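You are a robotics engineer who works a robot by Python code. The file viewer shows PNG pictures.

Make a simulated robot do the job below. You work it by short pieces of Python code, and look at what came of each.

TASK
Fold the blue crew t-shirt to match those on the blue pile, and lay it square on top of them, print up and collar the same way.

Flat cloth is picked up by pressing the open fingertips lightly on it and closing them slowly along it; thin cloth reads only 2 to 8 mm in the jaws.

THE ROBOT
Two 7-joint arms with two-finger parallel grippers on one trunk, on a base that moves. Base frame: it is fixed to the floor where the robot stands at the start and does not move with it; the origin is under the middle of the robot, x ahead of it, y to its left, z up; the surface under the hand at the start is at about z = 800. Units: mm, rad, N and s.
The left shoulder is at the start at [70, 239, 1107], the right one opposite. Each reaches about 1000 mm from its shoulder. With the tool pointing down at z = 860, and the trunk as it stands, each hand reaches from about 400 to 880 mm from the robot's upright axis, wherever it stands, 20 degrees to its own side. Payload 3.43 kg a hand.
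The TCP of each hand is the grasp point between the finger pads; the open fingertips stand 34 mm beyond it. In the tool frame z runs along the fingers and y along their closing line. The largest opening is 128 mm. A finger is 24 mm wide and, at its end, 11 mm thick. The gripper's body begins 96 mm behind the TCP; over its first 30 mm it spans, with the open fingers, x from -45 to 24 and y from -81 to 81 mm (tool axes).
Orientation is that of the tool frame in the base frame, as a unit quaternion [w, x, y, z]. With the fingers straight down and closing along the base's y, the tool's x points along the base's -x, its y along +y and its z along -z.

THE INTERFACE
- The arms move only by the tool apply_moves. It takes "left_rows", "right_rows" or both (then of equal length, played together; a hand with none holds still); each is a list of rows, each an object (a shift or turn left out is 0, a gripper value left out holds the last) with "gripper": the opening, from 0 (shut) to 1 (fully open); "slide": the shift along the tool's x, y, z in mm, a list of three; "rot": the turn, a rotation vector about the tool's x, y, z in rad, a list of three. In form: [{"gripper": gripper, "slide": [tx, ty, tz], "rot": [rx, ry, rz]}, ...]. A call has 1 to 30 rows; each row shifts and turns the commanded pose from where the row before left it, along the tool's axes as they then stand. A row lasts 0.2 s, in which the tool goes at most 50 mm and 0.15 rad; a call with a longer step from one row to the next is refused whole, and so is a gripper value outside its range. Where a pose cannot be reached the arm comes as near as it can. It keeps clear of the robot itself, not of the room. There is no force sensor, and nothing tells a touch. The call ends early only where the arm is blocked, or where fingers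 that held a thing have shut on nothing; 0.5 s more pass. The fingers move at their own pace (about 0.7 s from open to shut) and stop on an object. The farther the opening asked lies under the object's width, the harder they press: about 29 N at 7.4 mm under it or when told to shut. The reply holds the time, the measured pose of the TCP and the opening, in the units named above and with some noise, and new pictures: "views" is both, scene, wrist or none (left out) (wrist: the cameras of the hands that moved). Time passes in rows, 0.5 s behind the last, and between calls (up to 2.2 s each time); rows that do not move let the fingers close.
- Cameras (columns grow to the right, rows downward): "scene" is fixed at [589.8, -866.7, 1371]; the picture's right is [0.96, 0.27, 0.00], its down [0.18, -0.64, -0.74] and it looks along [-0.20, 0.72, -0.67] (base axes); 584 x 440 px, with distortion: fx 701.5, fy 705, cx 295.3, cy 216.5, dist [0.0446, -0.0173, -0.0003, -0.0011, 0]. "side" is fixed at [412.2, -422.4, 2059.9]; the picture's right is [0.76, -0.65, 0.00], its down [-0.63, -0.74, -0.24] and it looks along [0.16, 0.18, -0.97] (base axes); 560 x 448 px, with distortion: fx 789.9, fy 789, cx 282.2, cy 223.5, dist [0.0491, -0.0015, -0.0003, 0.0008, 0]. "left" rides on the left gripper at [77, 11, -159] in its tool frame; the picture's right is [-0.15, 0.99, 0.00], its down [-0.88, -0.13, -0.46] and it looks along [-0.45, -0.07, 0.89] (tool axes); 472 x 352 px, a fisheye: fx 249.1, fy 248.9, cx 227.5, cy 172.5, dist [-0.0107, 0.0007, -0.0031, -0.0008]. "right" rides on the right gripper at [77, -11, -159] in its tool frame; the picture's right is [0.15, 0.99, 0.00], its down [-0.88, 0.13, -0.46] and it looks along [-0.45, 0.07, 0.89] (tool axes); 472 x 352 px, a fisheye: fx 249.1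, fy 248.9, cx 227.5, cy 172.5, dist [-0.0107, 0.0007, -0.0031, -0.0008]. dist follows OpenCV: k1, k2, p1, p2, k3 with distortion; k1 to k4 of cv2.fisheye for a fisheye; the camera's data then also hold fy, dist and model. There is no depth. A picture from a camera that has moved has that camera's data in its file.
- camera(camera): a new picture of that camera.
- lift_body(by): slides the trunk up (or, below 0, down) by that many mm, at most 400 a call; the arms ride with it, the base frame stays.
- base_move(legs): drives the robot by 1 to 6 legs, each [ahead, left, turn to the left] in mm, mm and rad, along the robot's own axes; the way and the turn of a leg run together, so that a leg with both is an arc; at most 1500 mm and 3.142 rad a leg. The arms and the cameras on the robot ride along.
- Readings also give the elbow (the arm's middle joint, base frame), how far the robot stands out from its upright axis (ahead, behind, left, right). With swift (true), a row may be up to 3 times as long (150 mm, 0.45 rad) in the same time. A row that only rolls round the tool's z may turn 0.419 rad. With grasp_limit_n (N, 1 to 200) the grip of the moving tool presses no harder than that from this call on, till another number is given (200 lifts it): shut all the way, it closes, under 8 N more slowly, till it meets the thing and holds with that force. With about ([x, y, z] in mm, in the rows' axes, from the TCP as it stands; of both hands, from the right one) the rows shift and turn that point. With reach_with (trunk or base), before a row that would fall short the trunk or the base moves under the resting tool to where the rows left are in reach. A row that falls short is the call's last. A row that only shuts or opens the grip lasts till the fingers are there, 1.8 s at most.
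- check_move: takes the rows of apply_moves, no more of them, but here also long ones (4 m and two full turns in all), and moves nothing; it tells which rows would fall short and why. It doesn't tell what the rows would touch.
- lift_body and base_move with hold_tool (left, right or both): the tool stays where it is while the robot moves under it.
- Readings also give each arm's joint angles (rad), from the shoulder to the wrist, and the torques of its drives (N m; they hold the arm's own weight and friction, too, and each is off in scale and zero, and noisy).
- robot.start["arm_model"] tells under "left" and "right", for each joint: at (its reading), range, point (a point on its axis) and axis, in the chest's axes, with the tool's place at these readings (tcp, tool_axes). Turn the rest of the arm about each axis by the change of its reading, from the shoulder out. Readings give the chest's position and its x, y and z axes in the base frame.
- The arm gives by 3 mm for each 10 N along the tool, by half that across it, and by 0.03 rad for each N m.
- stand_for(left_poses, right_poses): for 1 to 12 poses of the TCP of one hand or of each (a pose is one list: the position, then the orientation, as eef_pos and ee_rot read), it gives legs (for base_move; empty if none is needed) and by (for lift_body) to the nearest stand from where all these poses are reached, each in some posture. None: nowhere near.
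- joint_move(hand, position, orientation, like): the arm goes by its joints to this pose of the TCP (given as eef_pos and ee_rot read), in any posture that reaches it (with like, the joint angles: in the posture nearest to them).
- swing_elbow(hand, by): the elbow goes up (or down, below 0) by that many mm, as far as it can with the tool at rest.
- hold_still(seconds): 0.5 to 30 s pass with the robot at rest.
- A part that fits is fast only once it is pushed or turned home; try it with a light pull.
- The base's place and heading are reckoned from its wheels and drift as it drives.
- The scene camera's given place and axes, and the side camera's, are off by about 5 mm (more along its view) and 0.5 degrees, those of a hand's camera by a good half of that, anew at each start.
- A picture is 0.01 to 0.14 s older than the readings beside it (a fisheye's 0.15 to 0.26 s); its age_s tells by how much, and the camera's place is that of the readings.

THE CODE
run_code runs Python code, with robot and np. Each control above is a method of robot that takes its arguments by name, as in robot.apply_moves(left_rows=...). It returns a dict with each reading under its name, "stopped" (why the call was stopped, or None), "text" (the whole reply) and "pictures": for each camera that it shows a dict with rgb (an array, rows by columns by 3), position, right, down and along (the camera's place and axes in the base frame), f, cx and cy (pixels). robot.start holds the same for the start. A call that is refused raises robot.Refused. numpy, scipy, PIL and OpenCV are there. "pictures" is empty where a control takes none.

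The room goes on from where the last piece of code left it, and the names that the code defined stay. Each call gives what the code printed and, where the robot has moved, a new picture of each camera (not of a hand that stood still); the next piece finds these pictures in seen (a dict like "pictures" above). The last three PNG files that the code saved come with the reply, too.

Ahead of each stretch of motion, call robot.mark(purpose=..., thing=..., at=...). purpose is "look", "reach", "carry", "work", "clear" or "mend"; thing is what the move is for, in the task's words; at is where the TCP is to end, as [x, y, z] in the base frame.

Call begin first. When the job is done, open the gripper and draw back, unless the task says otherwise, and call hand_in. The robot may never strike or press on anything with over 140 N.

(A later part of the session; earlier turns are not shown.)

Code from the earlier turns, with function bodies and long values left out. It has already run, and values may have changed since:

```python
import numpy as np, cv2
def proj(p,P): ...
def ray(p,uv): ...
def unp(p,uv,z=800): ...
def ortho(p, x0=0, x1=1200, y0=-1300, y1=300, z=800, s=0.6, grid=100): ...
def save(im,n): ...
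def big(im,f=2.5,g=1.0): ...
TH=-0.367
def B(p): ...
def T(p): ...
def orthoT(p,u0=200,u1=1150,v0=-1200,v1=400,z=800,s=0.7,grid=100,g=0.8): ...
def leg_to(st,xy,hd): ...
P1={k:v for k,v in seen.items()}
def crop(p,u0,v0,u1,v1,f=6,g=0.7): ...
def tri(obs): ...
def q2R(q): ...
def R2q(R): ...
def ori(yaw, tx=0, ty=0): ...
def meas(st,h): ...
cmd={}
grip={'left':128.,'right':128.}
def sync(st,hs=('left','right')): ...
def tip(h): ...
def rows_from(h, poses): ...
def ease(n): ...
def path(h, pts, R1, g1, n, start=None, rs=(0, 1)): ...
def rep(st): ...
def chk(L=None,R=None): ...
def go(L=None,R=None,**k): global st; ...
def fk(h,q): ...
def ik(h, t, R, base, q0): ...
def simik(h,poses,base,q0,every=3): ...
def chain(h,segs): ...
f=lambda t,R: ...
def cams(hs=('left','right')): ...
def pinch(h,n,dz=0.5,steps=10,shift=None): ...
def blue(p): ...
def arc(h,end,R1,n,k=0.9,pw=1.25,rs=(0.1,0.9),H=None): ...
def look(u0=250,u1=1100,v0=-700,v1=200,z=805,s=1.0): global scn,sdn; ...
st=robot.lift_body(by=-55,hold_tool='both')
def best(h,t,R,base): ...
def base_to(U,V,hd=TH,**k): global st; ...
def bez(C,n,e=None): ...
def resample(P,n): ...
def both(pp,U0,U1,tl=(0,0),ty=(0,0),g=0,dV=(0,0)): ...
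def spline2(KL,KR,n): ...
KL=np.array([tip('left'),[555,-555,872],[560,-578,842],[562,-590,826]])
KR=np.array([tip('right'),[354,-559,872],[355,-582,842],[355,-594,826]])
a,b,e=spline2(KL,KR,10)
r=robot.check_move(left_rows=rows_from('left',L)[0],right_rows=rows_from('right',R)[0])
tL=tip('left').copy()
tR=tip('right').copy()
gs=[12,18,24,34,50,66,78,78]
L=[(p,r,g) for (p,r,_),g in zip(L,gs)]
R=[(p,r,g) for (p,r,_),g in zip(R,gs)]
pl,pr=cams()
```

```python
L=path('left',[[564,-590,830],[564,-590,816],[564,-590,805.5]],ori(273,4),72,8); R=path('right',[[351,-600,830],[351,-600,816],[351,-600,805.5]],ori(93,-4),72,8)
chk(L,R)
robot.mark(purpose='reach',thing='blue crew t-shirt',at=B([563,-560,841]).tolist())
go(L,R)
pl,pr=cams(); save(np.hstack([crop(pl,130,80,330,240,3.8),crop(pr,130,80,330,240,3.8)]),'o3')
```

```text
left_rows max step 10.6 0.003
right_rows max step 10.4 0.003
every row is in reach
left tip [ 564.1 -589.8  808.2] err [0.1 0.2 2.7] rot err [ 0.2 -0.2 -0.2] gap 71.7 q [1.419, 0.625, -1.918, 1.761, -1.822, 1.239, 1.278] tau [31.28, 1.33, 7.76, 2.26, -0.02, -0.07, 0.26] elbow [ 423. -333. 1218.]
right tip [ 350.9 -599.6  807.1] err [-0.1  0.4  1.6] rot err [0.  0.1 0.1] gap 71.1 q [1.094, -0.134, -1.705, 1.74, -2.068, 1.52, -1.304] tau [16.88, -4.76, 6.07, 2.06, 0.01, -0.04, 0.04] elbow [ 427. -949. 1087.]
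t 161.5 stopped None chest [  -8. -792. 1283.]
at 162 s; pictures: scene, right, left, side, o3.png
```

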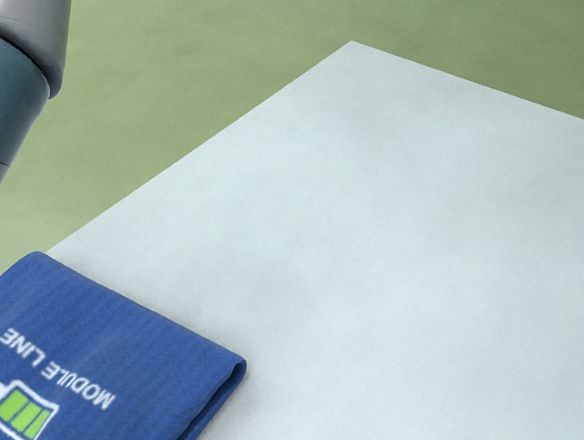

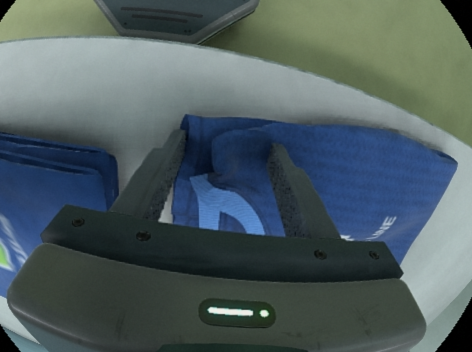

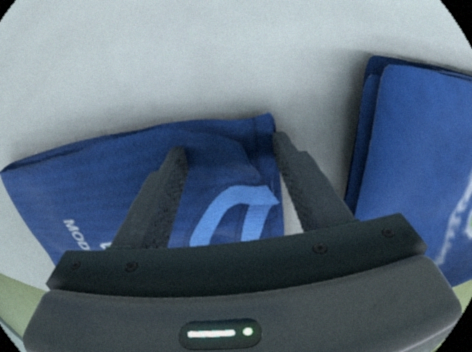

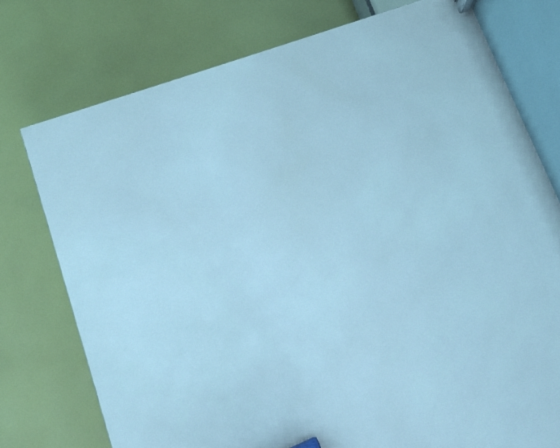

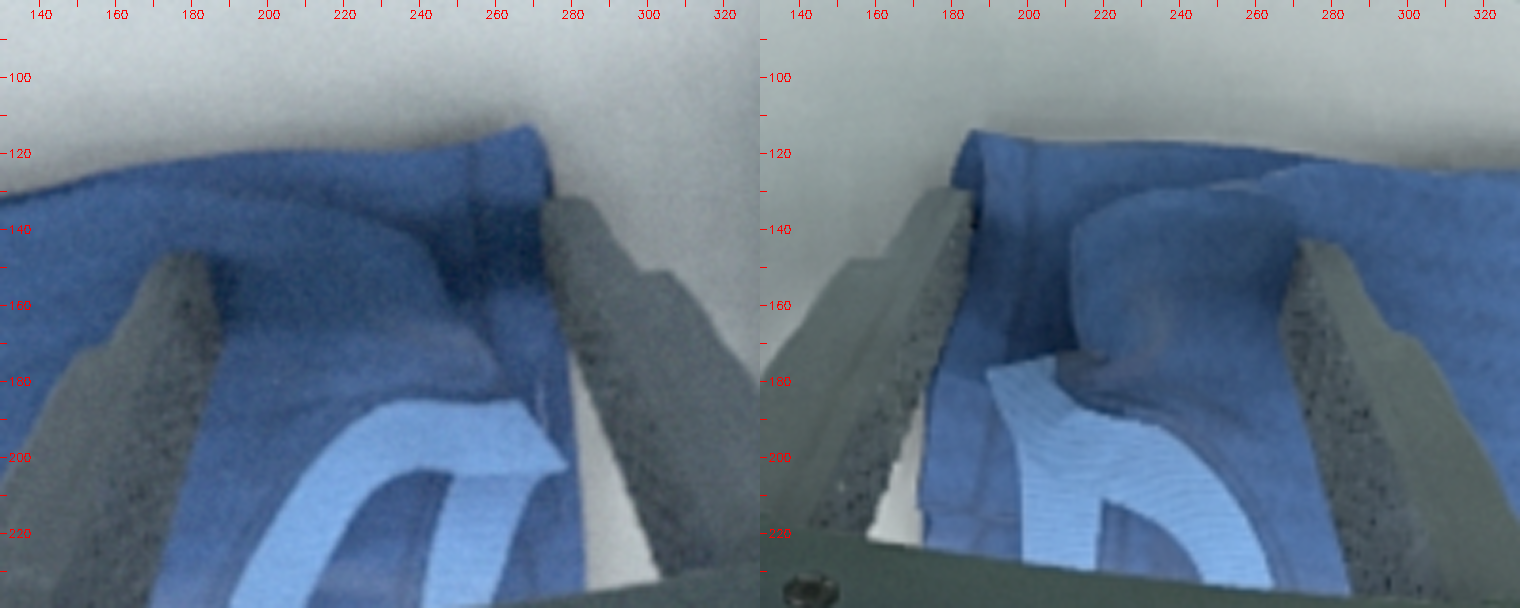

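```python
def pinch2(h,yaw,sg,dz,steps=13,shift=31):
    t0=tip(h).copy(); g0=grip[h]; out=[]; n=np.array([-0.052,0.9986,0])
    for i in range(1,steps+1):
        f=i/steps; w=max(g0*(1-f),14); th=min(9.0,np.degrees(np.arcsin(5.8/(w+11))))
        out.append((t0+n*shift*min(1,f*1.12)+[0,0,dz*min(1,3*f)],ori(yaw,sg*th),g0*(1-f)))
    return out+[out[-1]]
L=pinch2('left',273,1,0.0); R=pinch2('right',93,-1,-0.7)
robot.mark(purpose='reach',thing='blue crew t-shirt',at=B(L[-1][0]-34*L[-1][1][:,2]).tolist())
go(L,R)
pl,pr=cams(); save(np.hstack([crop(pl,130,80,330,240,3.8),crop(pr,130,80,330,240,3.8)]),'o3')
```

```text
left tip [ 562.  -560.6  808.5] err [-0.4 -1.6  3. ] rot err [-0.2  0.1  0.2] gap 10.6 q [1.443, 0.63, -1.96, 1.756, -1.824, 1.285, 1.278] tau [31.58, 1.9, 6.56, 1.4, -0.21, 0.34, 0.32] elbow [ 423. -331. 1225.]
right tip [ 349.6 -569.4  807.5] err [ 0.3 -0.3  2.7] rot err [ 0.3 -0.2 -0.1] gap 10.4 q [1.073, -0.148, -1.695, 1.723, -2.114, 1.449, -1.309] tau [15.91, -4.68, 5.11, 2.62, 0.2, -0.35, 0.12] elbow [ 422. -944. 1080.]
t 164.7 stopped None chest [  -8. -792. 1283.]
at 165 s; pictures: scene, right, left, side, o3.png
```

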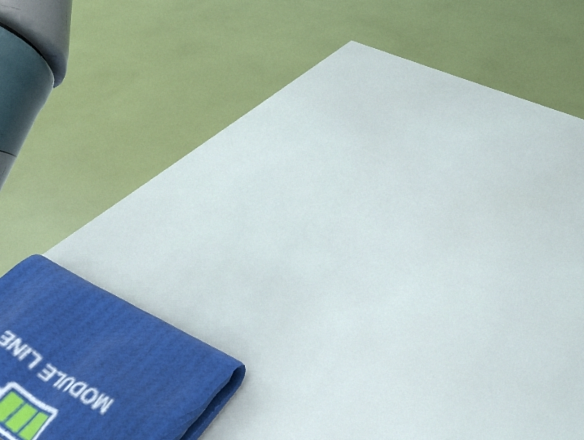

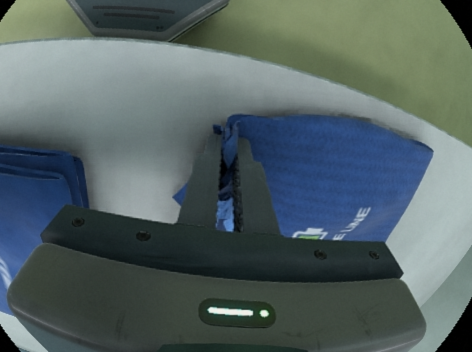

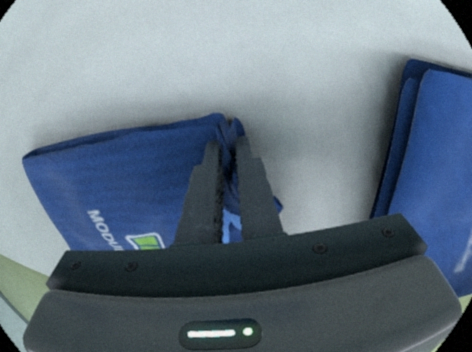

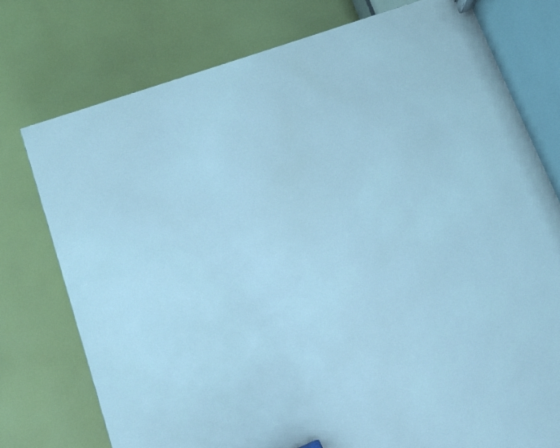

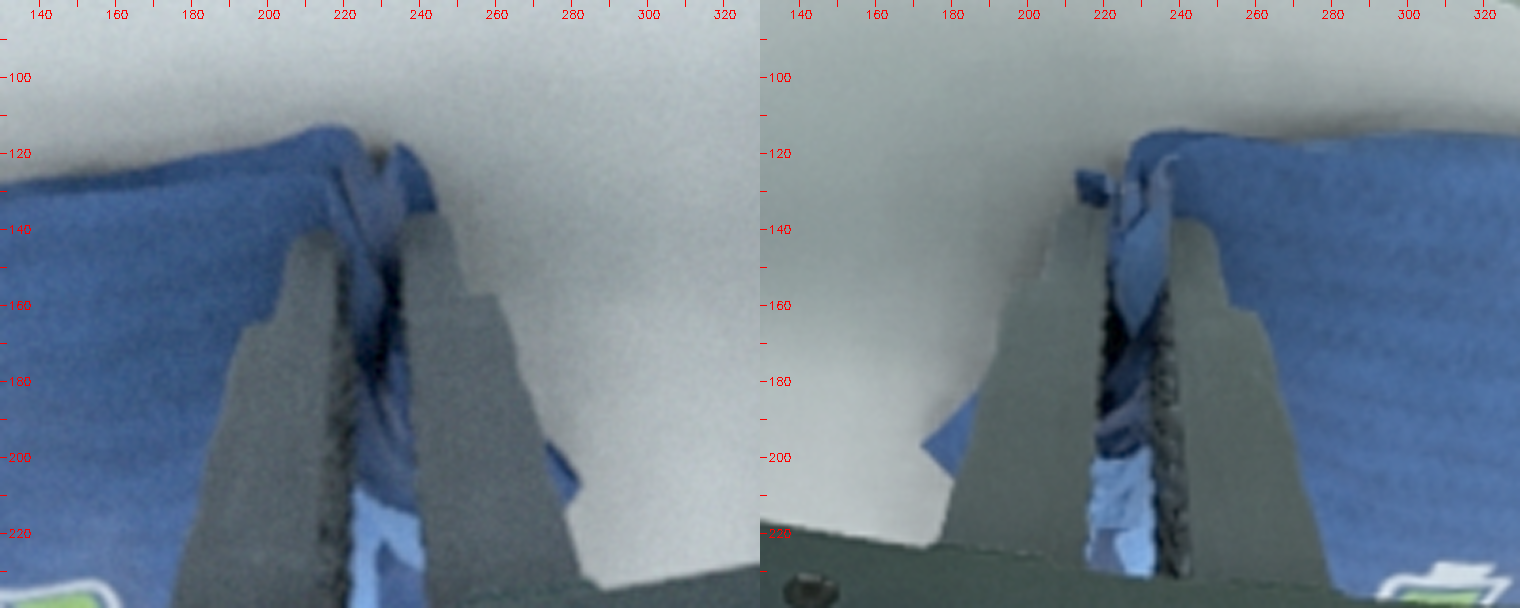

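```python
print([T(unp(robot.camera(camera='scene')['pictures']['scene'],uv,815))[0].round(0) for uv in ((245,369),(37,256))])
tL=tip('left').copy(); tR=tip('right').copy()
L=path('left',[tL+[0,-2,60],[585,-590,980]],ori(272,9,-3),0,12); R=path('right',[tR+[0,-2,60],[372,-596,980]],ori(92,-9,3),0,12)
r=robot.check_move(left_rows=rows_from('left',L)[0],right_rows=rows_from('right',R)[0]); print(r['text'])
if 'every row' in r['text']:
    robot.mark(purpose='carry',thing='blue crew t-shirt',at=B([499,-961,900]).tolist())
    go(L,R)
    pl,pr=cams()
    save(np.hstack([orthoT(pl,u0=280,u1=680,v0=-800,v1=-300,s=1.3,z=815,grid=50),orthoT(pr,u0=280,u1=680,v0=-800,v1=-300,s=1.3,z=815,grid=50)]),'o1')
    save(np.hstack([crop(pl,90,40,330,240,3.2),crop(pr,130,50,370,250,3.2)]),'o3')
```

```text
[array([ 583., -304.,  815.]), array([ 301., -325.,  815.])]
every row is in reach
left tip [ 585.1 -591.4  979.7] err [ 0.1 -1.4 -0.3] rot err [0.1 0.2 0.2] gap 10.4 q [1.682, 0.595, -1.829, 1.759, -1.527, 1.529, 1.206] tau [37.43, -1.77, 11.0, -0.4, -0.12, 0.16, 0.31] elbow [ 435. -346. 1317.]
right tip [ 371.8 -598.5  980.2] err [-0.2 -2.5  0.2] rot err [ 0.1 -0.2  0.1] gap 10.4 q [1.293, -0.106, -1.421, 1.874, -1.794, 1.653, -1.265] tau [19.98, -2.51, 8.41, 1.43, 0.18, -0.12, 0.14] elbow [ 463. -962. 1173.]
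t 168.5 stopped None chest [  -7. -792. 1284.]
at 169 s; pictures: scene, right, left, side, o1.png, o3.png
```

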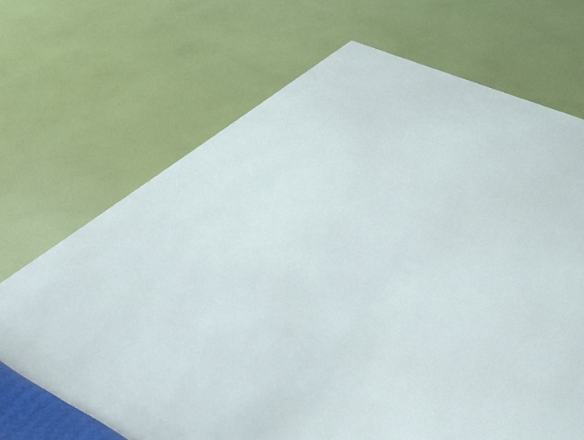

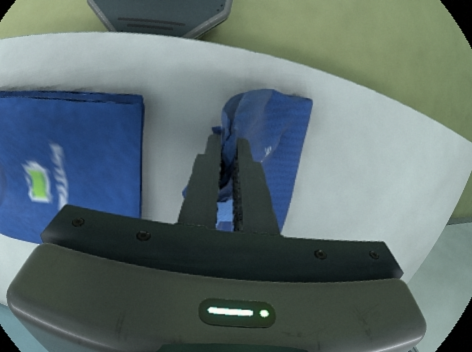

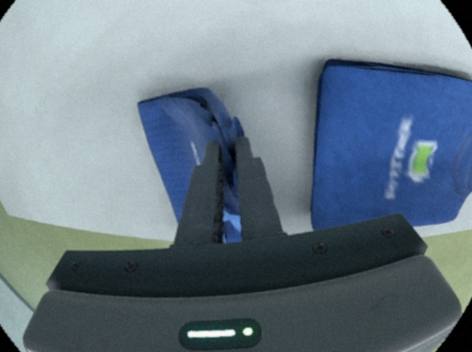

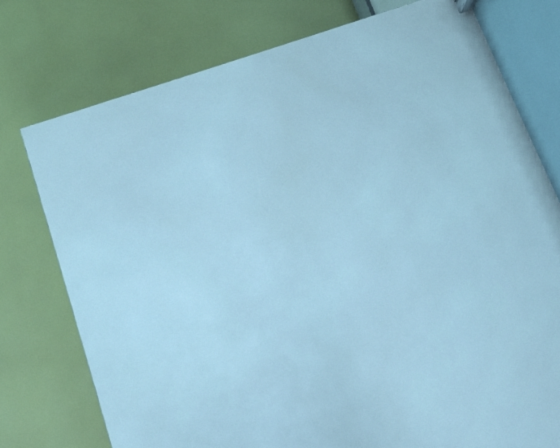

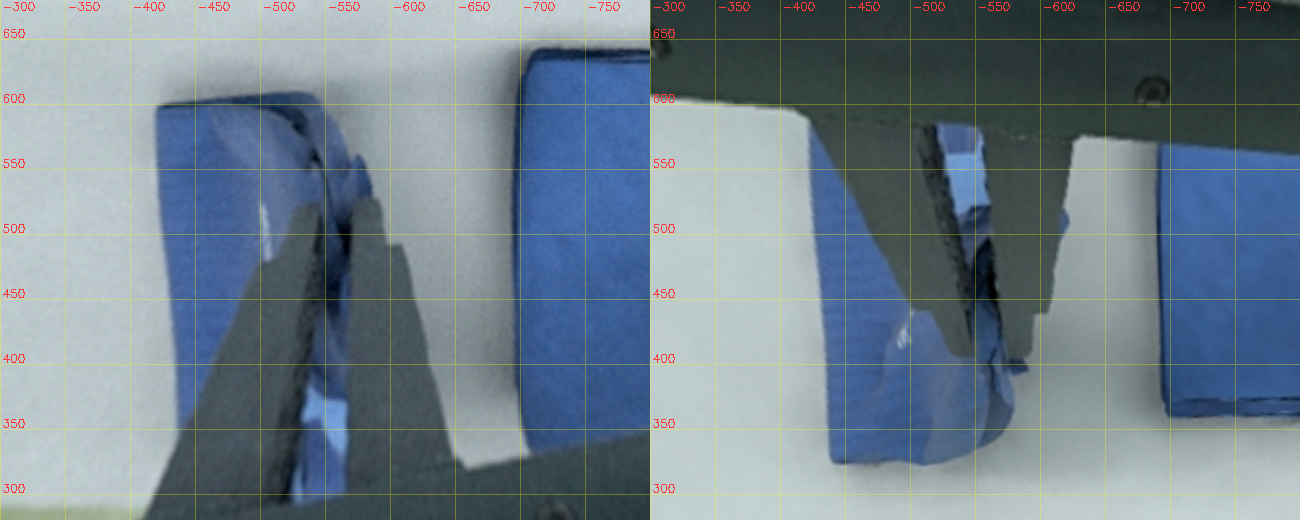

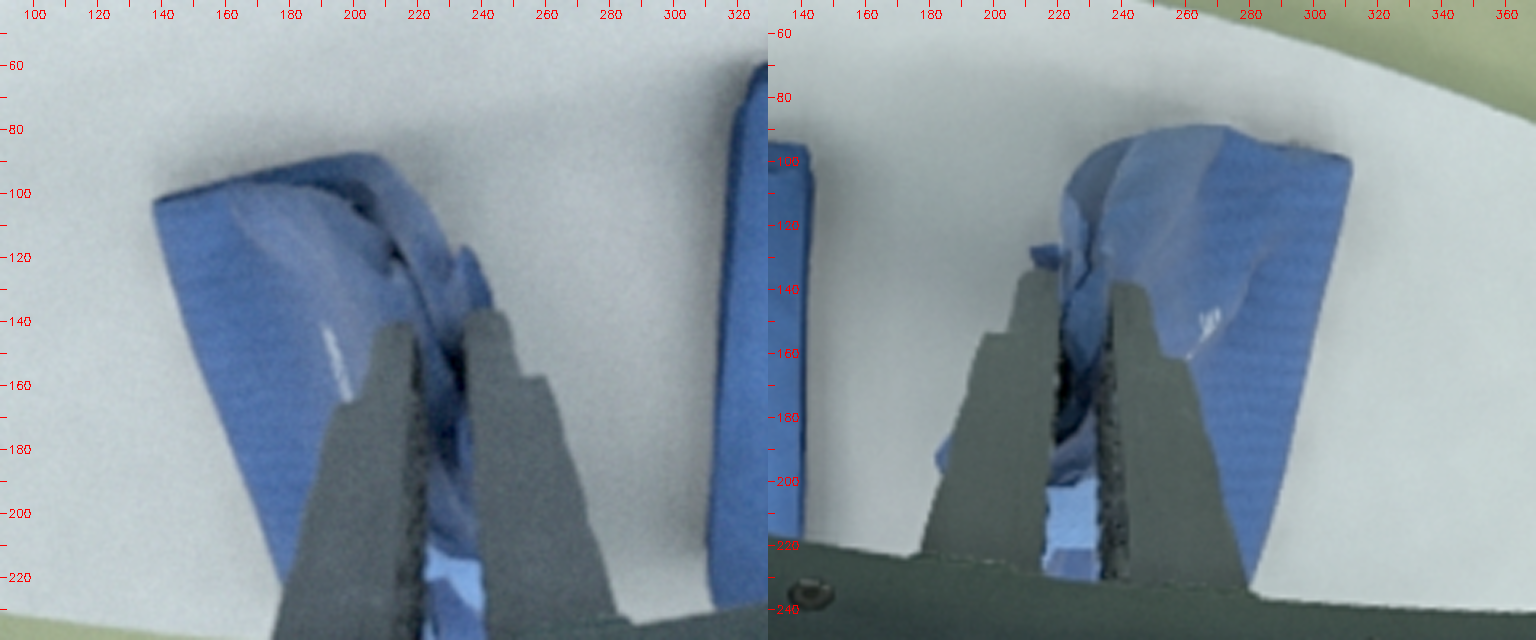

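```python
KL=np.array([tip('left'),[598,-618,1060],[604,-655,1100],[605,-690,1096],[605,-760,1052],[605,-830,990]])
KR=np.array([tip('right'),[386,-622,1060],[392,-657,1098],[393,-691,1094],[393,-760,1051],[393,-830,990]])
a,b,e=spline2(KL,KR,20)
L=[(p,ori(272-2*min(1,2*k),9,-3),0) for p,k in zip(a,e)]; R=[(p,ori(92-2*min(1,2*k),-9,3),0) for p,k in zip(b,e)]
fin=lambda h,yaw,sg,U:[([U,-900,925],ori(yaw,sg*9),0),([U,-962,868],ori(yaw,sg*9),0),([U,-1000,868],ori(yaw,sg*4),60)]
r=robot.check_move(left_rows=rows_from('left',L+fin('left',270,1,605))[0],right_rows=rows_from('right',R+fin('right',90,-1,393))[0]); print(r['text'])
r=robot.check_move(left_rows=rows_from('left',L)[0],right_rows=rows_from('right',R)[0]); print(r['text'])
if 'every row' in r['text']:
    robot.mark(purpose='carry',thing='blue crew t-shirt',at=B([499,-961,900]).tolist())
    go(L,R)
    pl,pr=cams()
    save(np.hstack([orthoT(pl,u0=300,u1=700,v0=-1100,v1=-600,s=1.45,z=855,grid=50),orthoT(pr,u0=300,u1=700,v0=-1100,v1=-600,s=1.45,z=855,grid=50)]),'o1')
    save(np.hstack([crop(pl,110,40,370,250,3),crop(pr,90,50,350,260,3)]),'o3')
```

```text
every row is in reach
every row is in reach
left tip [ 604.8 -832.   989.6] err [-0.2 -2.  -0.4] rot err [-0.1  0.   0.2] gap 10.4 q [1.655, 0.066, -1.784, 1.36, -1.438, 1.548, 1.293] tau [41.85, 0.17, 10.68, 0.17, -0.12, 0.17, 0.3] elbow [ 489. -564. 1317.]
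right tip [ 393.6 -832.4  990.7] err [ 0.6 -2.4  0.7] rot err [-0.3  0.  -0. ] gap 10.4 q [1.326, 0.466, -1.388, 2.292, -1.674, 1.609, -1.363] tau [20.23, 1.55, 7.27, 0.35, 0.01, -0.25, 0.16] elbow [  439. -1203.  1198.]
t 173.8 stopped None chest [  -7. -794. 1287.]
at 174 s; pictures: scene, right, left, side, o1.png, o3.png
```

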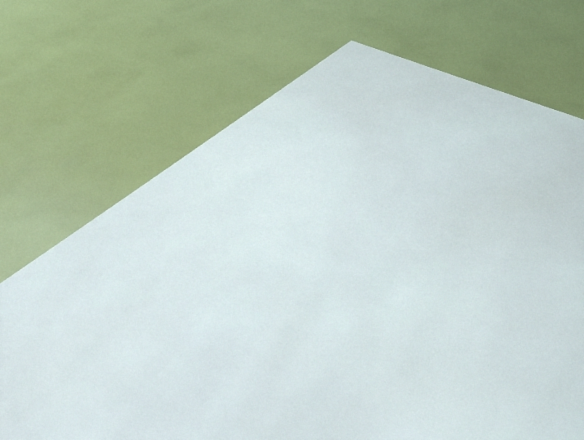

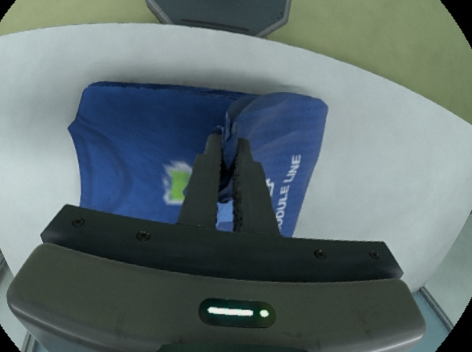

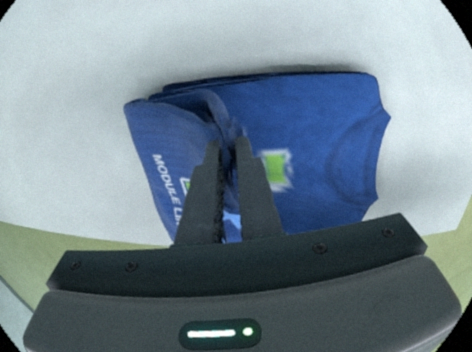

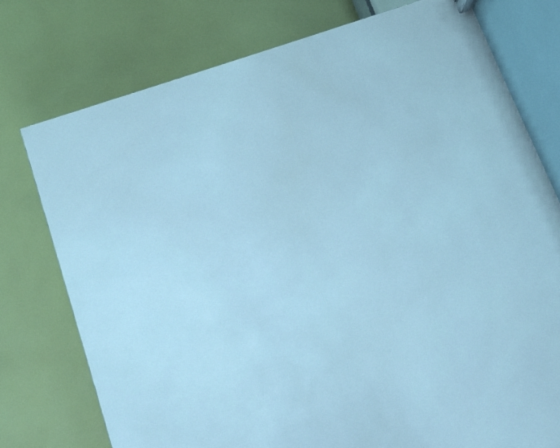

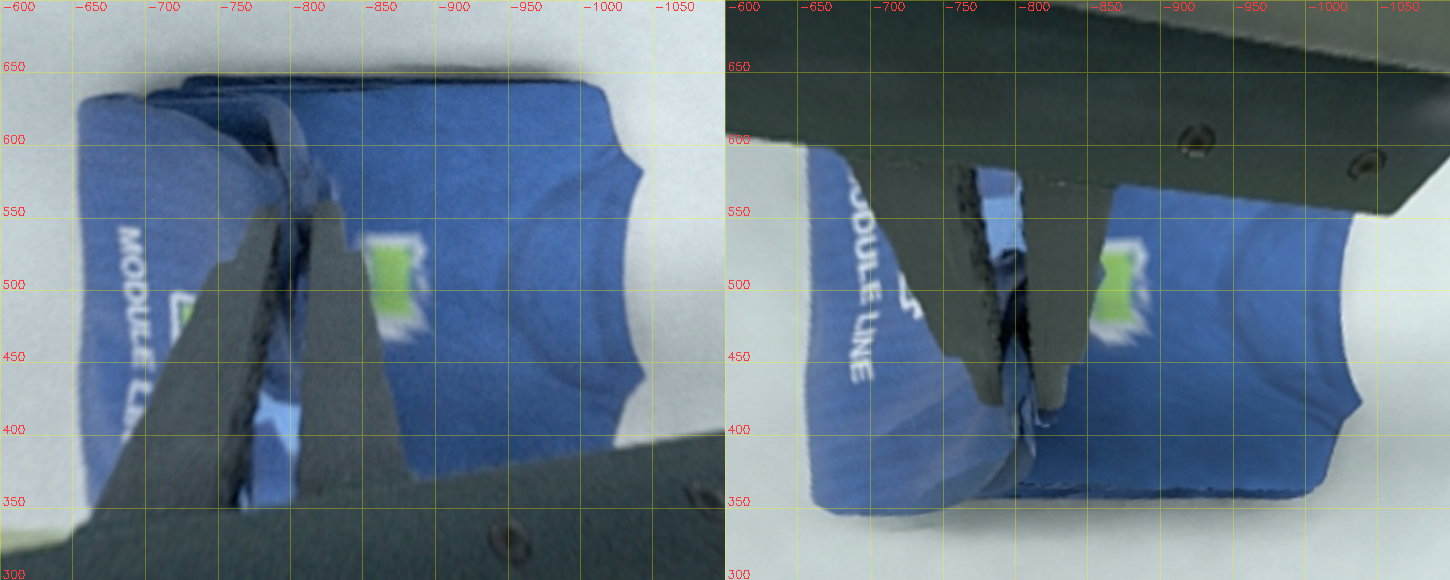

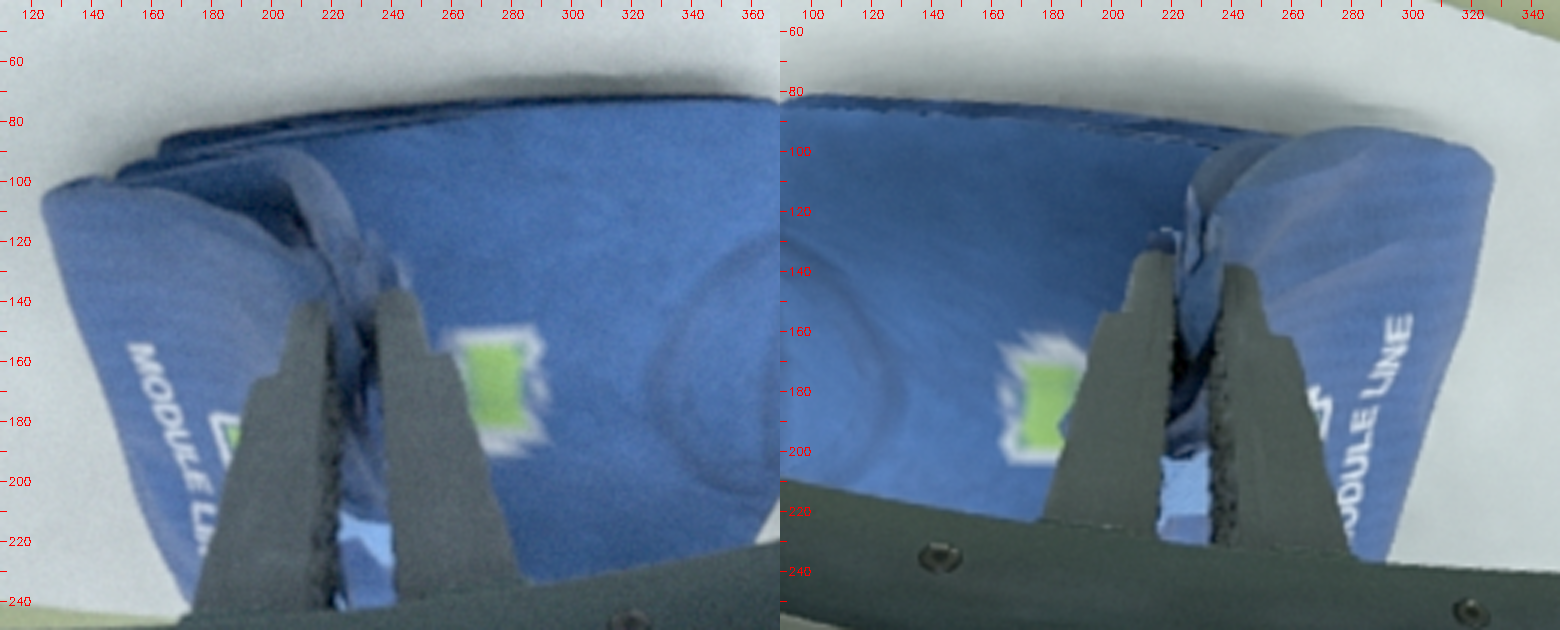

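```python
print(tip('left'),tip('right'),grip)
pl,pr=cams()
save(big(pl['rgb']) if False else np.hstack([pl['rgb'],pr['rgb']]),'o1')
```

```text
[ 605. -830.  990.] [ 393. -830.  990.] {'left': 0, 'right': 0}
at 174 s; pictures: o1.png
```

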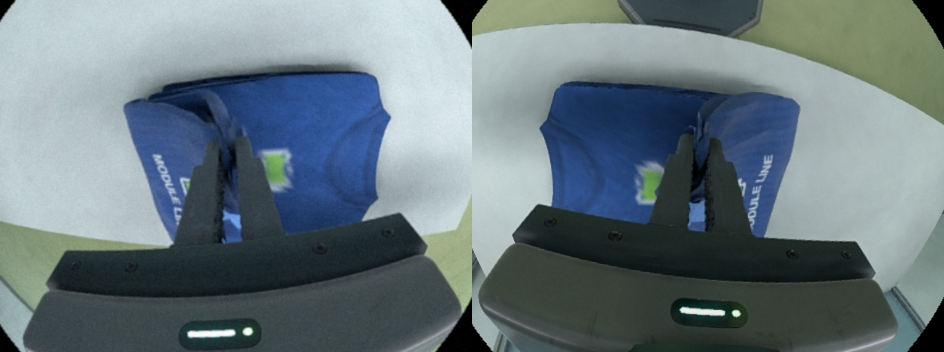

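```python
save(np.vstack([crop(pl,80,40,420,260,3),crop(pr,50,50,390,270,3)]),'o1')
save(np.hstack([orthoT(p,u0=300,u1=700,v0=-1100,v1=-600,z=853,s=1.3,grid=50) for p in (pl,pr)]),'o2')
```

```text
at 174 s; pictures: o1.png, o2.png
```

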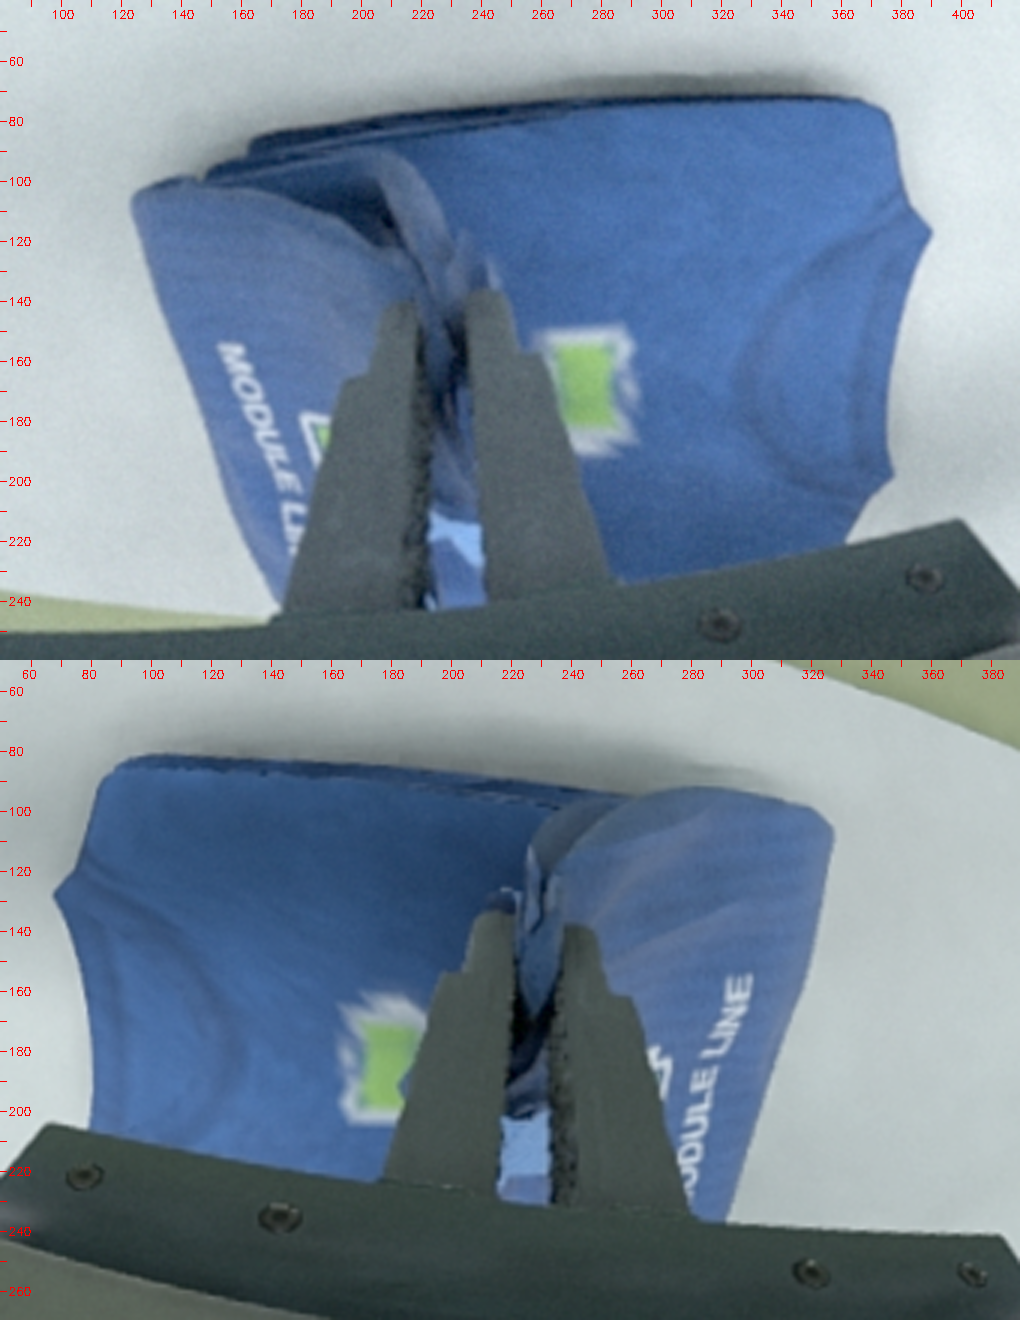

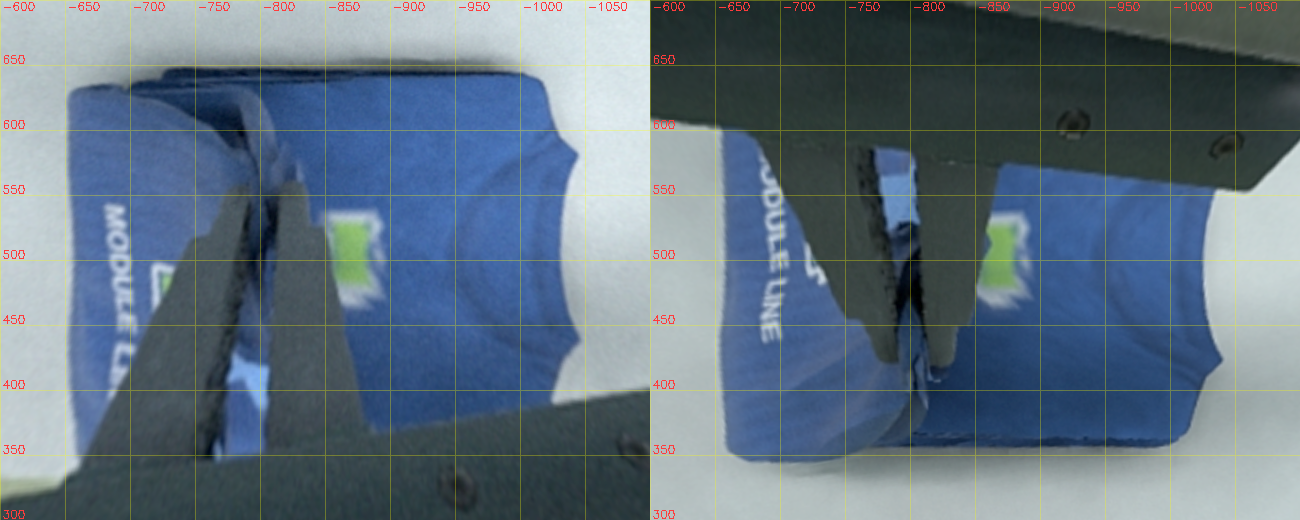

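```python
robot.mark(purpose='carry',thing='blue crew t-shirt',at=B([611,-925,950]).tolist())
L=path('left',[(609,-880,965),(612,-925,918)],cmd['left'][1],0,9)
R=path('right',[(397,-880,965),(400,-925,918)],cmd['right'][1],0,9)
chk(L,R)
go(L,R)
pl,pr=cams()
save(np.vstack([crop(pl,60,20,400,240,3),crop(pr,60,20,400,240,3)]),'o1')
save(np.hstack([orthoT(p,u0=300,u1=700,v0=-1100,v1=-600,z=855,s=1.3,grid=50) for p in (pl,pr)]),'o2')
```

```text
left_rows max step 17.5 0.0
right_rows max step 17.5 0.0
every row is in reach
left tip [ 611.9 -926.4  917.9] err [-0.1 -1.4 -0.1] rot err [0.  0.1 0.2] gap 10.4 q [1.525, -0.188, -1.822, 1.007, -1.485, 1.504, 1.215] tau [42.17, -1.48, 8.69, -0.2, -0.03, 0.1, 0.28] elbow [ 474. -672. 1261.]
right tip [ 400.1 -927.1  918.7] err [ 0.1 -2.1  0.7] rot err [-0.1  0.   0.1] gap 10.4 q [1.185, 0.737, -1.436, 2.32, -1.812, 1.517, -1.611] tau [17.16, 4.77, 6.8, 2.02, 0.1, -0.16, 0.13] elbow [  366. -1301.  1164.]
t 176.3 stopped None chest [  -7. -795. 1287.]
at 177 s; pictures: scene, right, left, side, o1.png, o2.png
```

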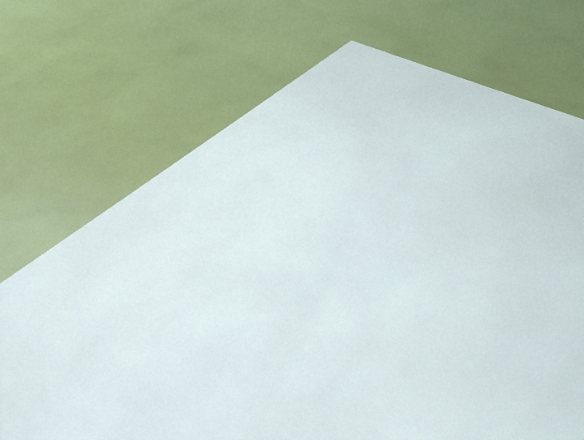

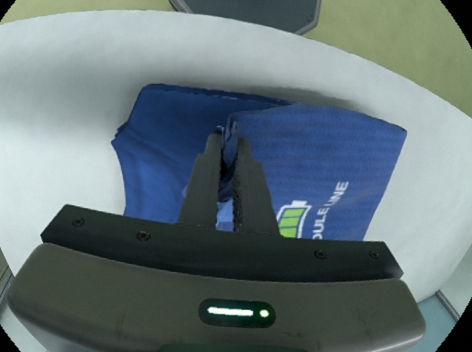

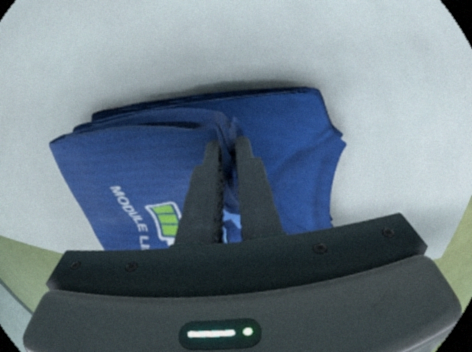

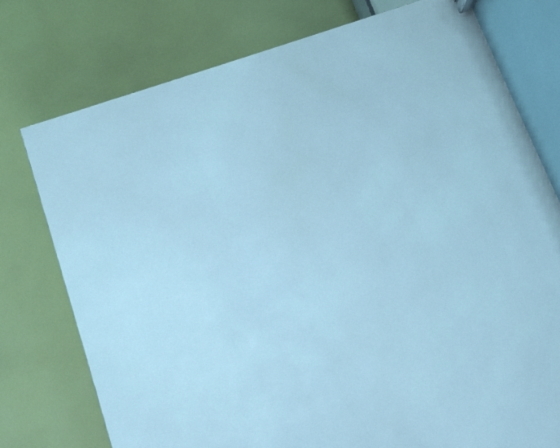

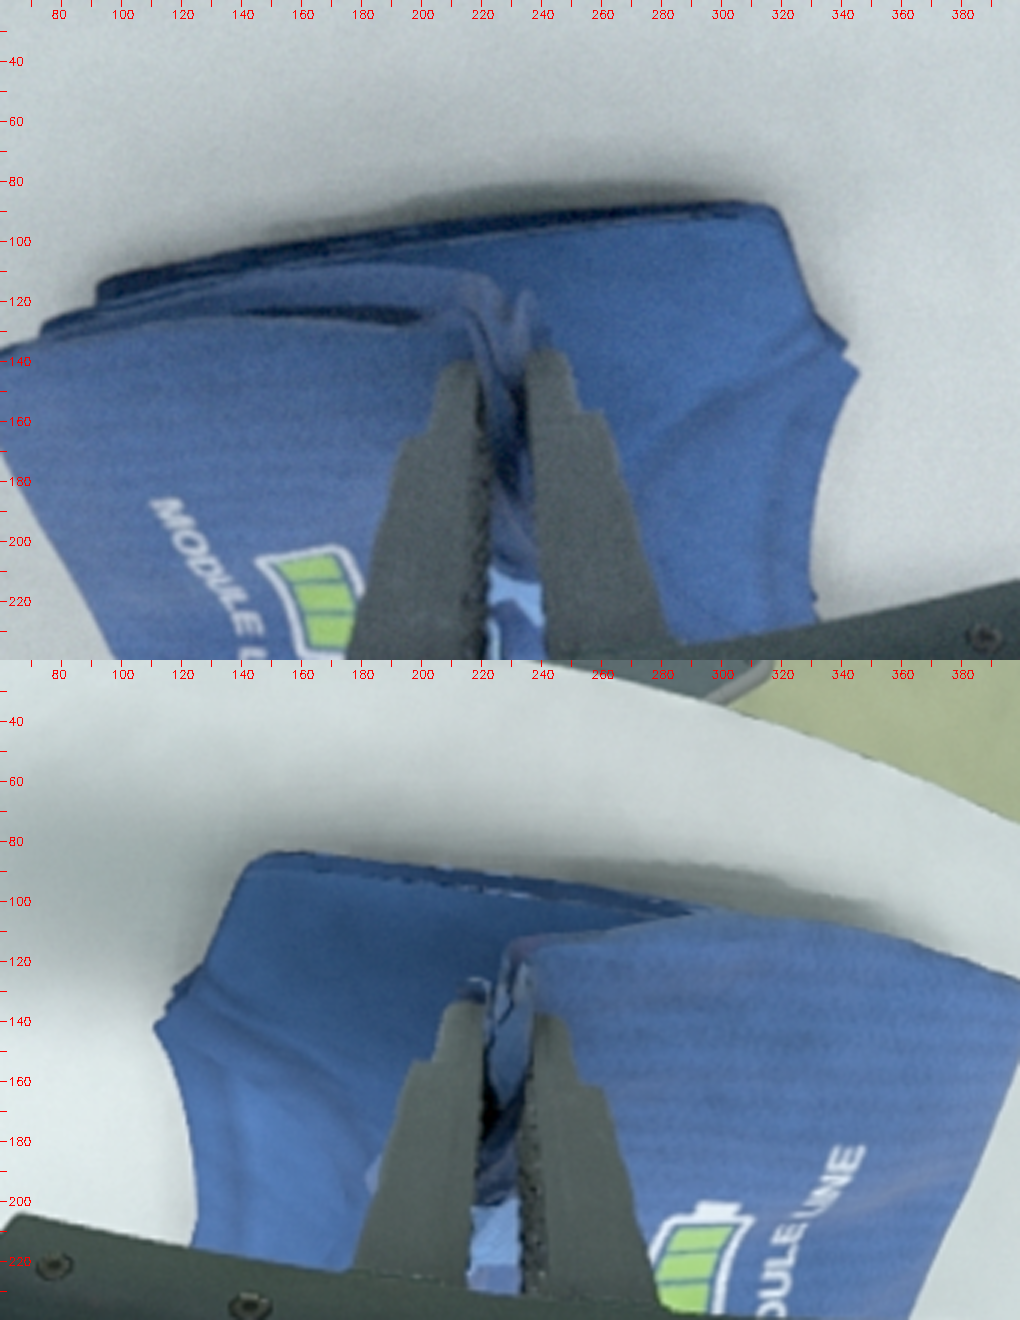

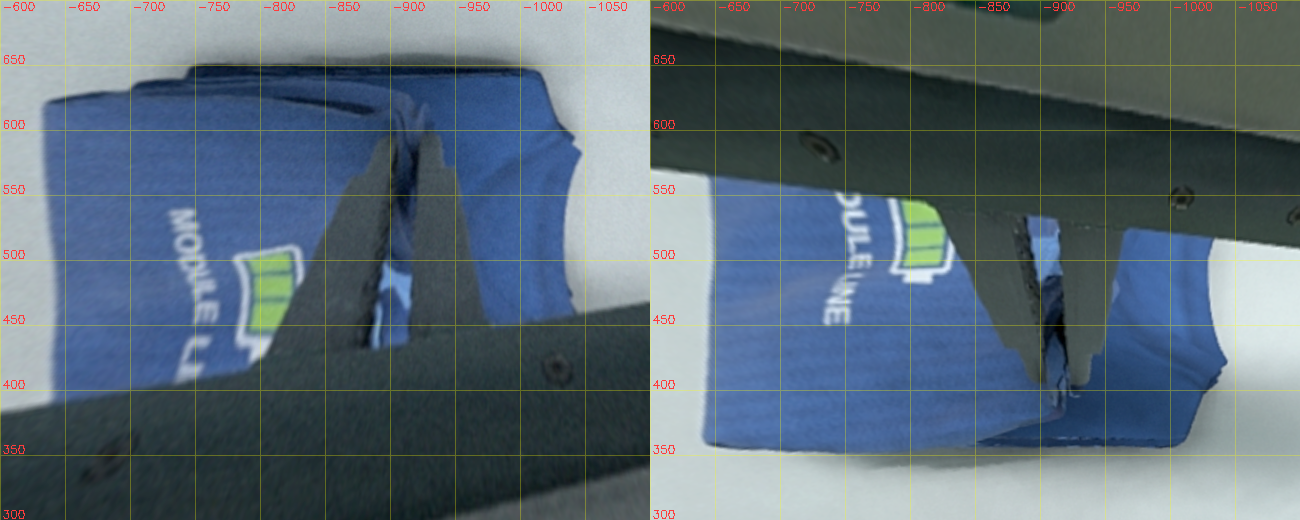

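```python
pl,pr=cams()
save(np.hstack([crop(pl,30,100,200,260,5),crop(pr,250,100,420,260,5)]),'o1')
print(T(pl['position']),T(pr['position']))
```

```text
[ 699.26664229 -967.6276262  1102.9       ] [ 333.11489817 -969.10758671 1111.        ]
at 177 s; pictures: o1.png
```

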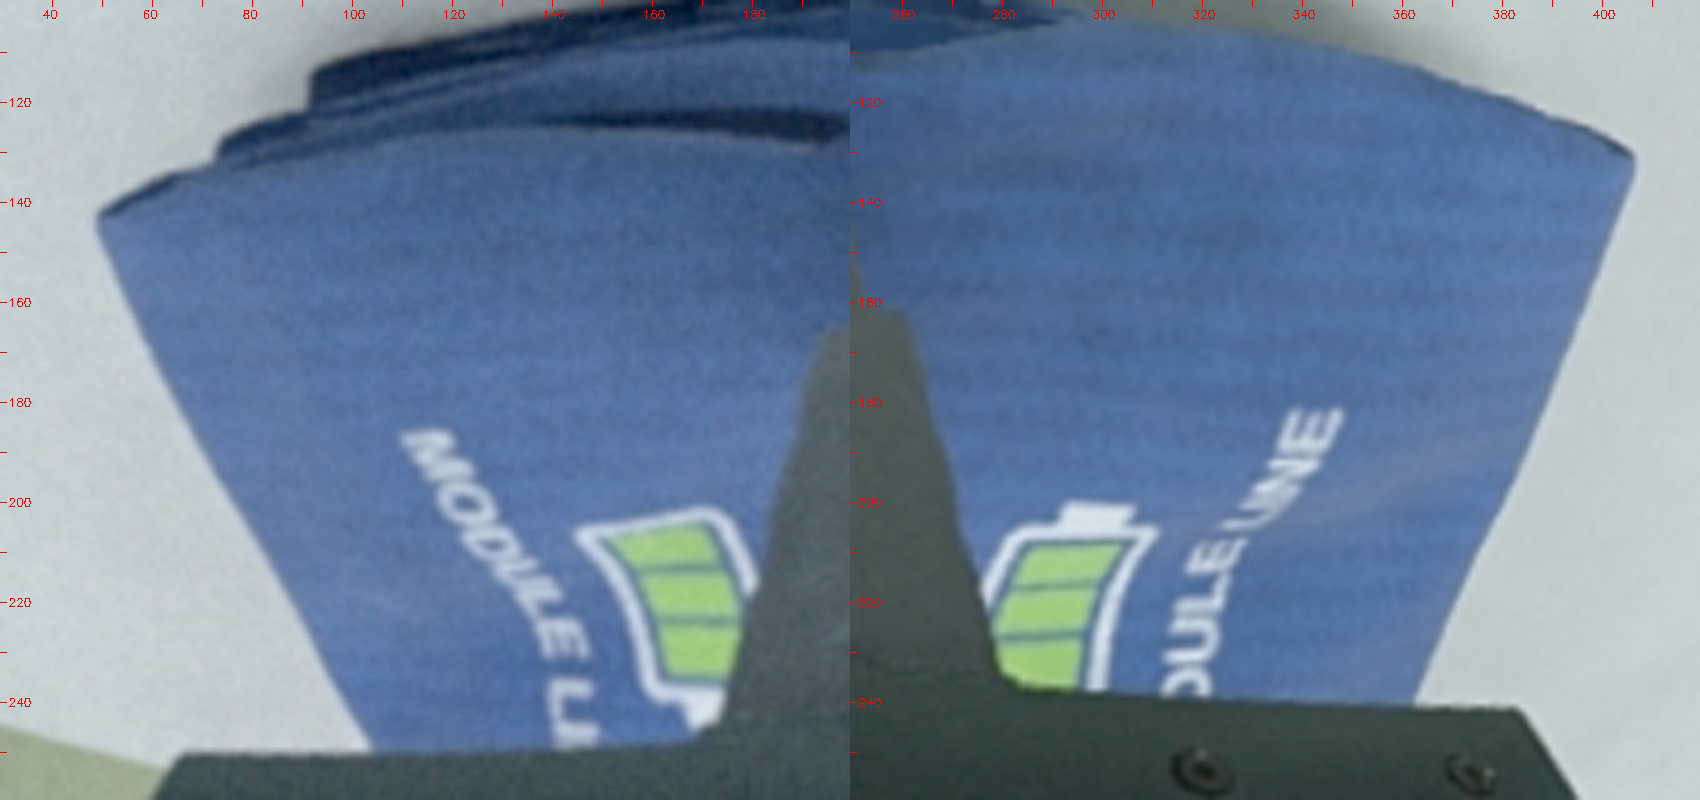

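```python
def tt(a,b):
    r=tri([(pl,a),(pr,b)]); return r
for a,b,n in [((159.5,239),(311,205.5),'batt corner'),((157,213.5),(297,225.5),'div1'),((161.5,224),(299,216),'div2'),((139,228),(322.5,211.5),'E'),((132.5,215.5),(317.5,226),'U')]:
    r=tt(a,b)
    try: print(n,T(r[0]).round(1),r[1:])
    except Exception: print(n,T(r).round(1))
for z in (845,855,865,875):
    print(z,'far fold corner',T(unp(pl,(49,144),z)).round(),'near fold corner',T(unp(pr,(406,132),z)).round(),'mid L',T(unp(pl,(100,240),z)).round(),'mid R',T(unp(pr,(366,232),z)).round())
for z in (805,815,835,845): print(z,T(unp(pl,(73,128),z)).round(),T(unp(pl,(92,114),z)).round())
```

```text
batt corner [ 729.  -584.3  887.6] ([array([ 0.5, -0.2]), array([0.6, 0.2])],)
div1 [ 765.4 -574.6  877.1] ([array([ 0., -0.]), array([-0., -0.])],)
div2 [ 751.1 -583.1  879.3] ([array([ 0.4, -0.1]), array([0.4, 0.1])],)
E [ 731.9 -552.3  880.9] ([array([ 1.9, -0.8]), array([2. , 0.8])],)
U [ 753.5 -543.   881.2] ([array([ 2. , -0.8]), array([2. , 0.8])],)
845 far fold corner [[ 616. -621.  845.]] near fold corner [[ 362. -630.  845.]] mid L [[ 407. -632.  845.]] mid R [[ 554. -633.  845.]]
855 far fold corner [[ 620. -634.  855.]] near fold corner [[ 361. -643.  855.]] mid L [[ 419. -645.  855.]] mid R [[ 546. -645.  855.]]
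865 far fold corner [[ 623. -648.  865.]] near fold corner [[ 360. -655.  865.]] mid L [[ 430. -658.  865.]] mid R [[ 537. -658.  865.]]
875 far fold corner [[ 626. -661.  875.]] near fold corner [[ 359. -668.  875.]] mid L [[ 441. -671.  875.]] mid R [[ 529. -671.  875.]]
805 [[ 623. -650.  805.]] [[ 639. -702.  805.]]
815 [[ 626. -660.  815.]] [[ 641. -711.  815.]]
835 [[ 631. -682.  835.]] [[ 645. -729.  835.]]
845 [[ 633. -692.  845.]] [[ 647. -738.  845.]]
at 177 s; pictures: none, as the robot has not moved
```

```python
robot.mark(purpose='carry',thing='blue crew t-shirt',at=B([617,-970,906]).tolist())
L=path('left',[(616,-962,905),(617,-972,872)],cmd['left'][1],0,8)
R=path('right',[(404,-957,905),(405,-966,872)],cmd['right'][1],0,8)
chk(L,R)
go(L,R)
pl,pr=cams()
save(np.vstack([crop(pl,20,40,360,260,3),crop(pr,100,40,440,260,3)]),'o1')
save(np.hstack([orthoT(p,u0=300,u1=700,v0=-1100,v1=-600,z=860,s=1.3,grid=50) for p in (pl,pr)]),'o2')
```

```text
left_rows max step 10.9 0.0
right_rows max step 10.1 0.0
every row is in reach
left tip [ 617.3 -973.6  873.1] err [ 0.3 -1.6  1.1] rot err [0.2 0.1 0.3] gap 10.6 q [1.424, -0.372, -1.854, 0.67, -1.508, 1.485, 1.079] tau [36.58, -4.82, 4.86, -1.38, -0.07, -0.42, 0.18] elbow [ 440. -745. 1222.]
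right tip [ 405.6 -968.5  873. ] err [ 0.6 -2.5  1. ] rot err [ 0.   0.1 -0. ] gap 10.4 q [1.101, 0.841, -1.466, 2.271, -1.89, 1.436, -1.752] tau [15.89, 6.48, 6.51, 1.82, 0.11, -0.12, 0.11] elbow [  328. -1335.  1151.]
t 178.9 stopped None chest [  -8. -796. 1288.]
at 179 s; pictures: scene, right, left, side, o1.png, o2.png
```

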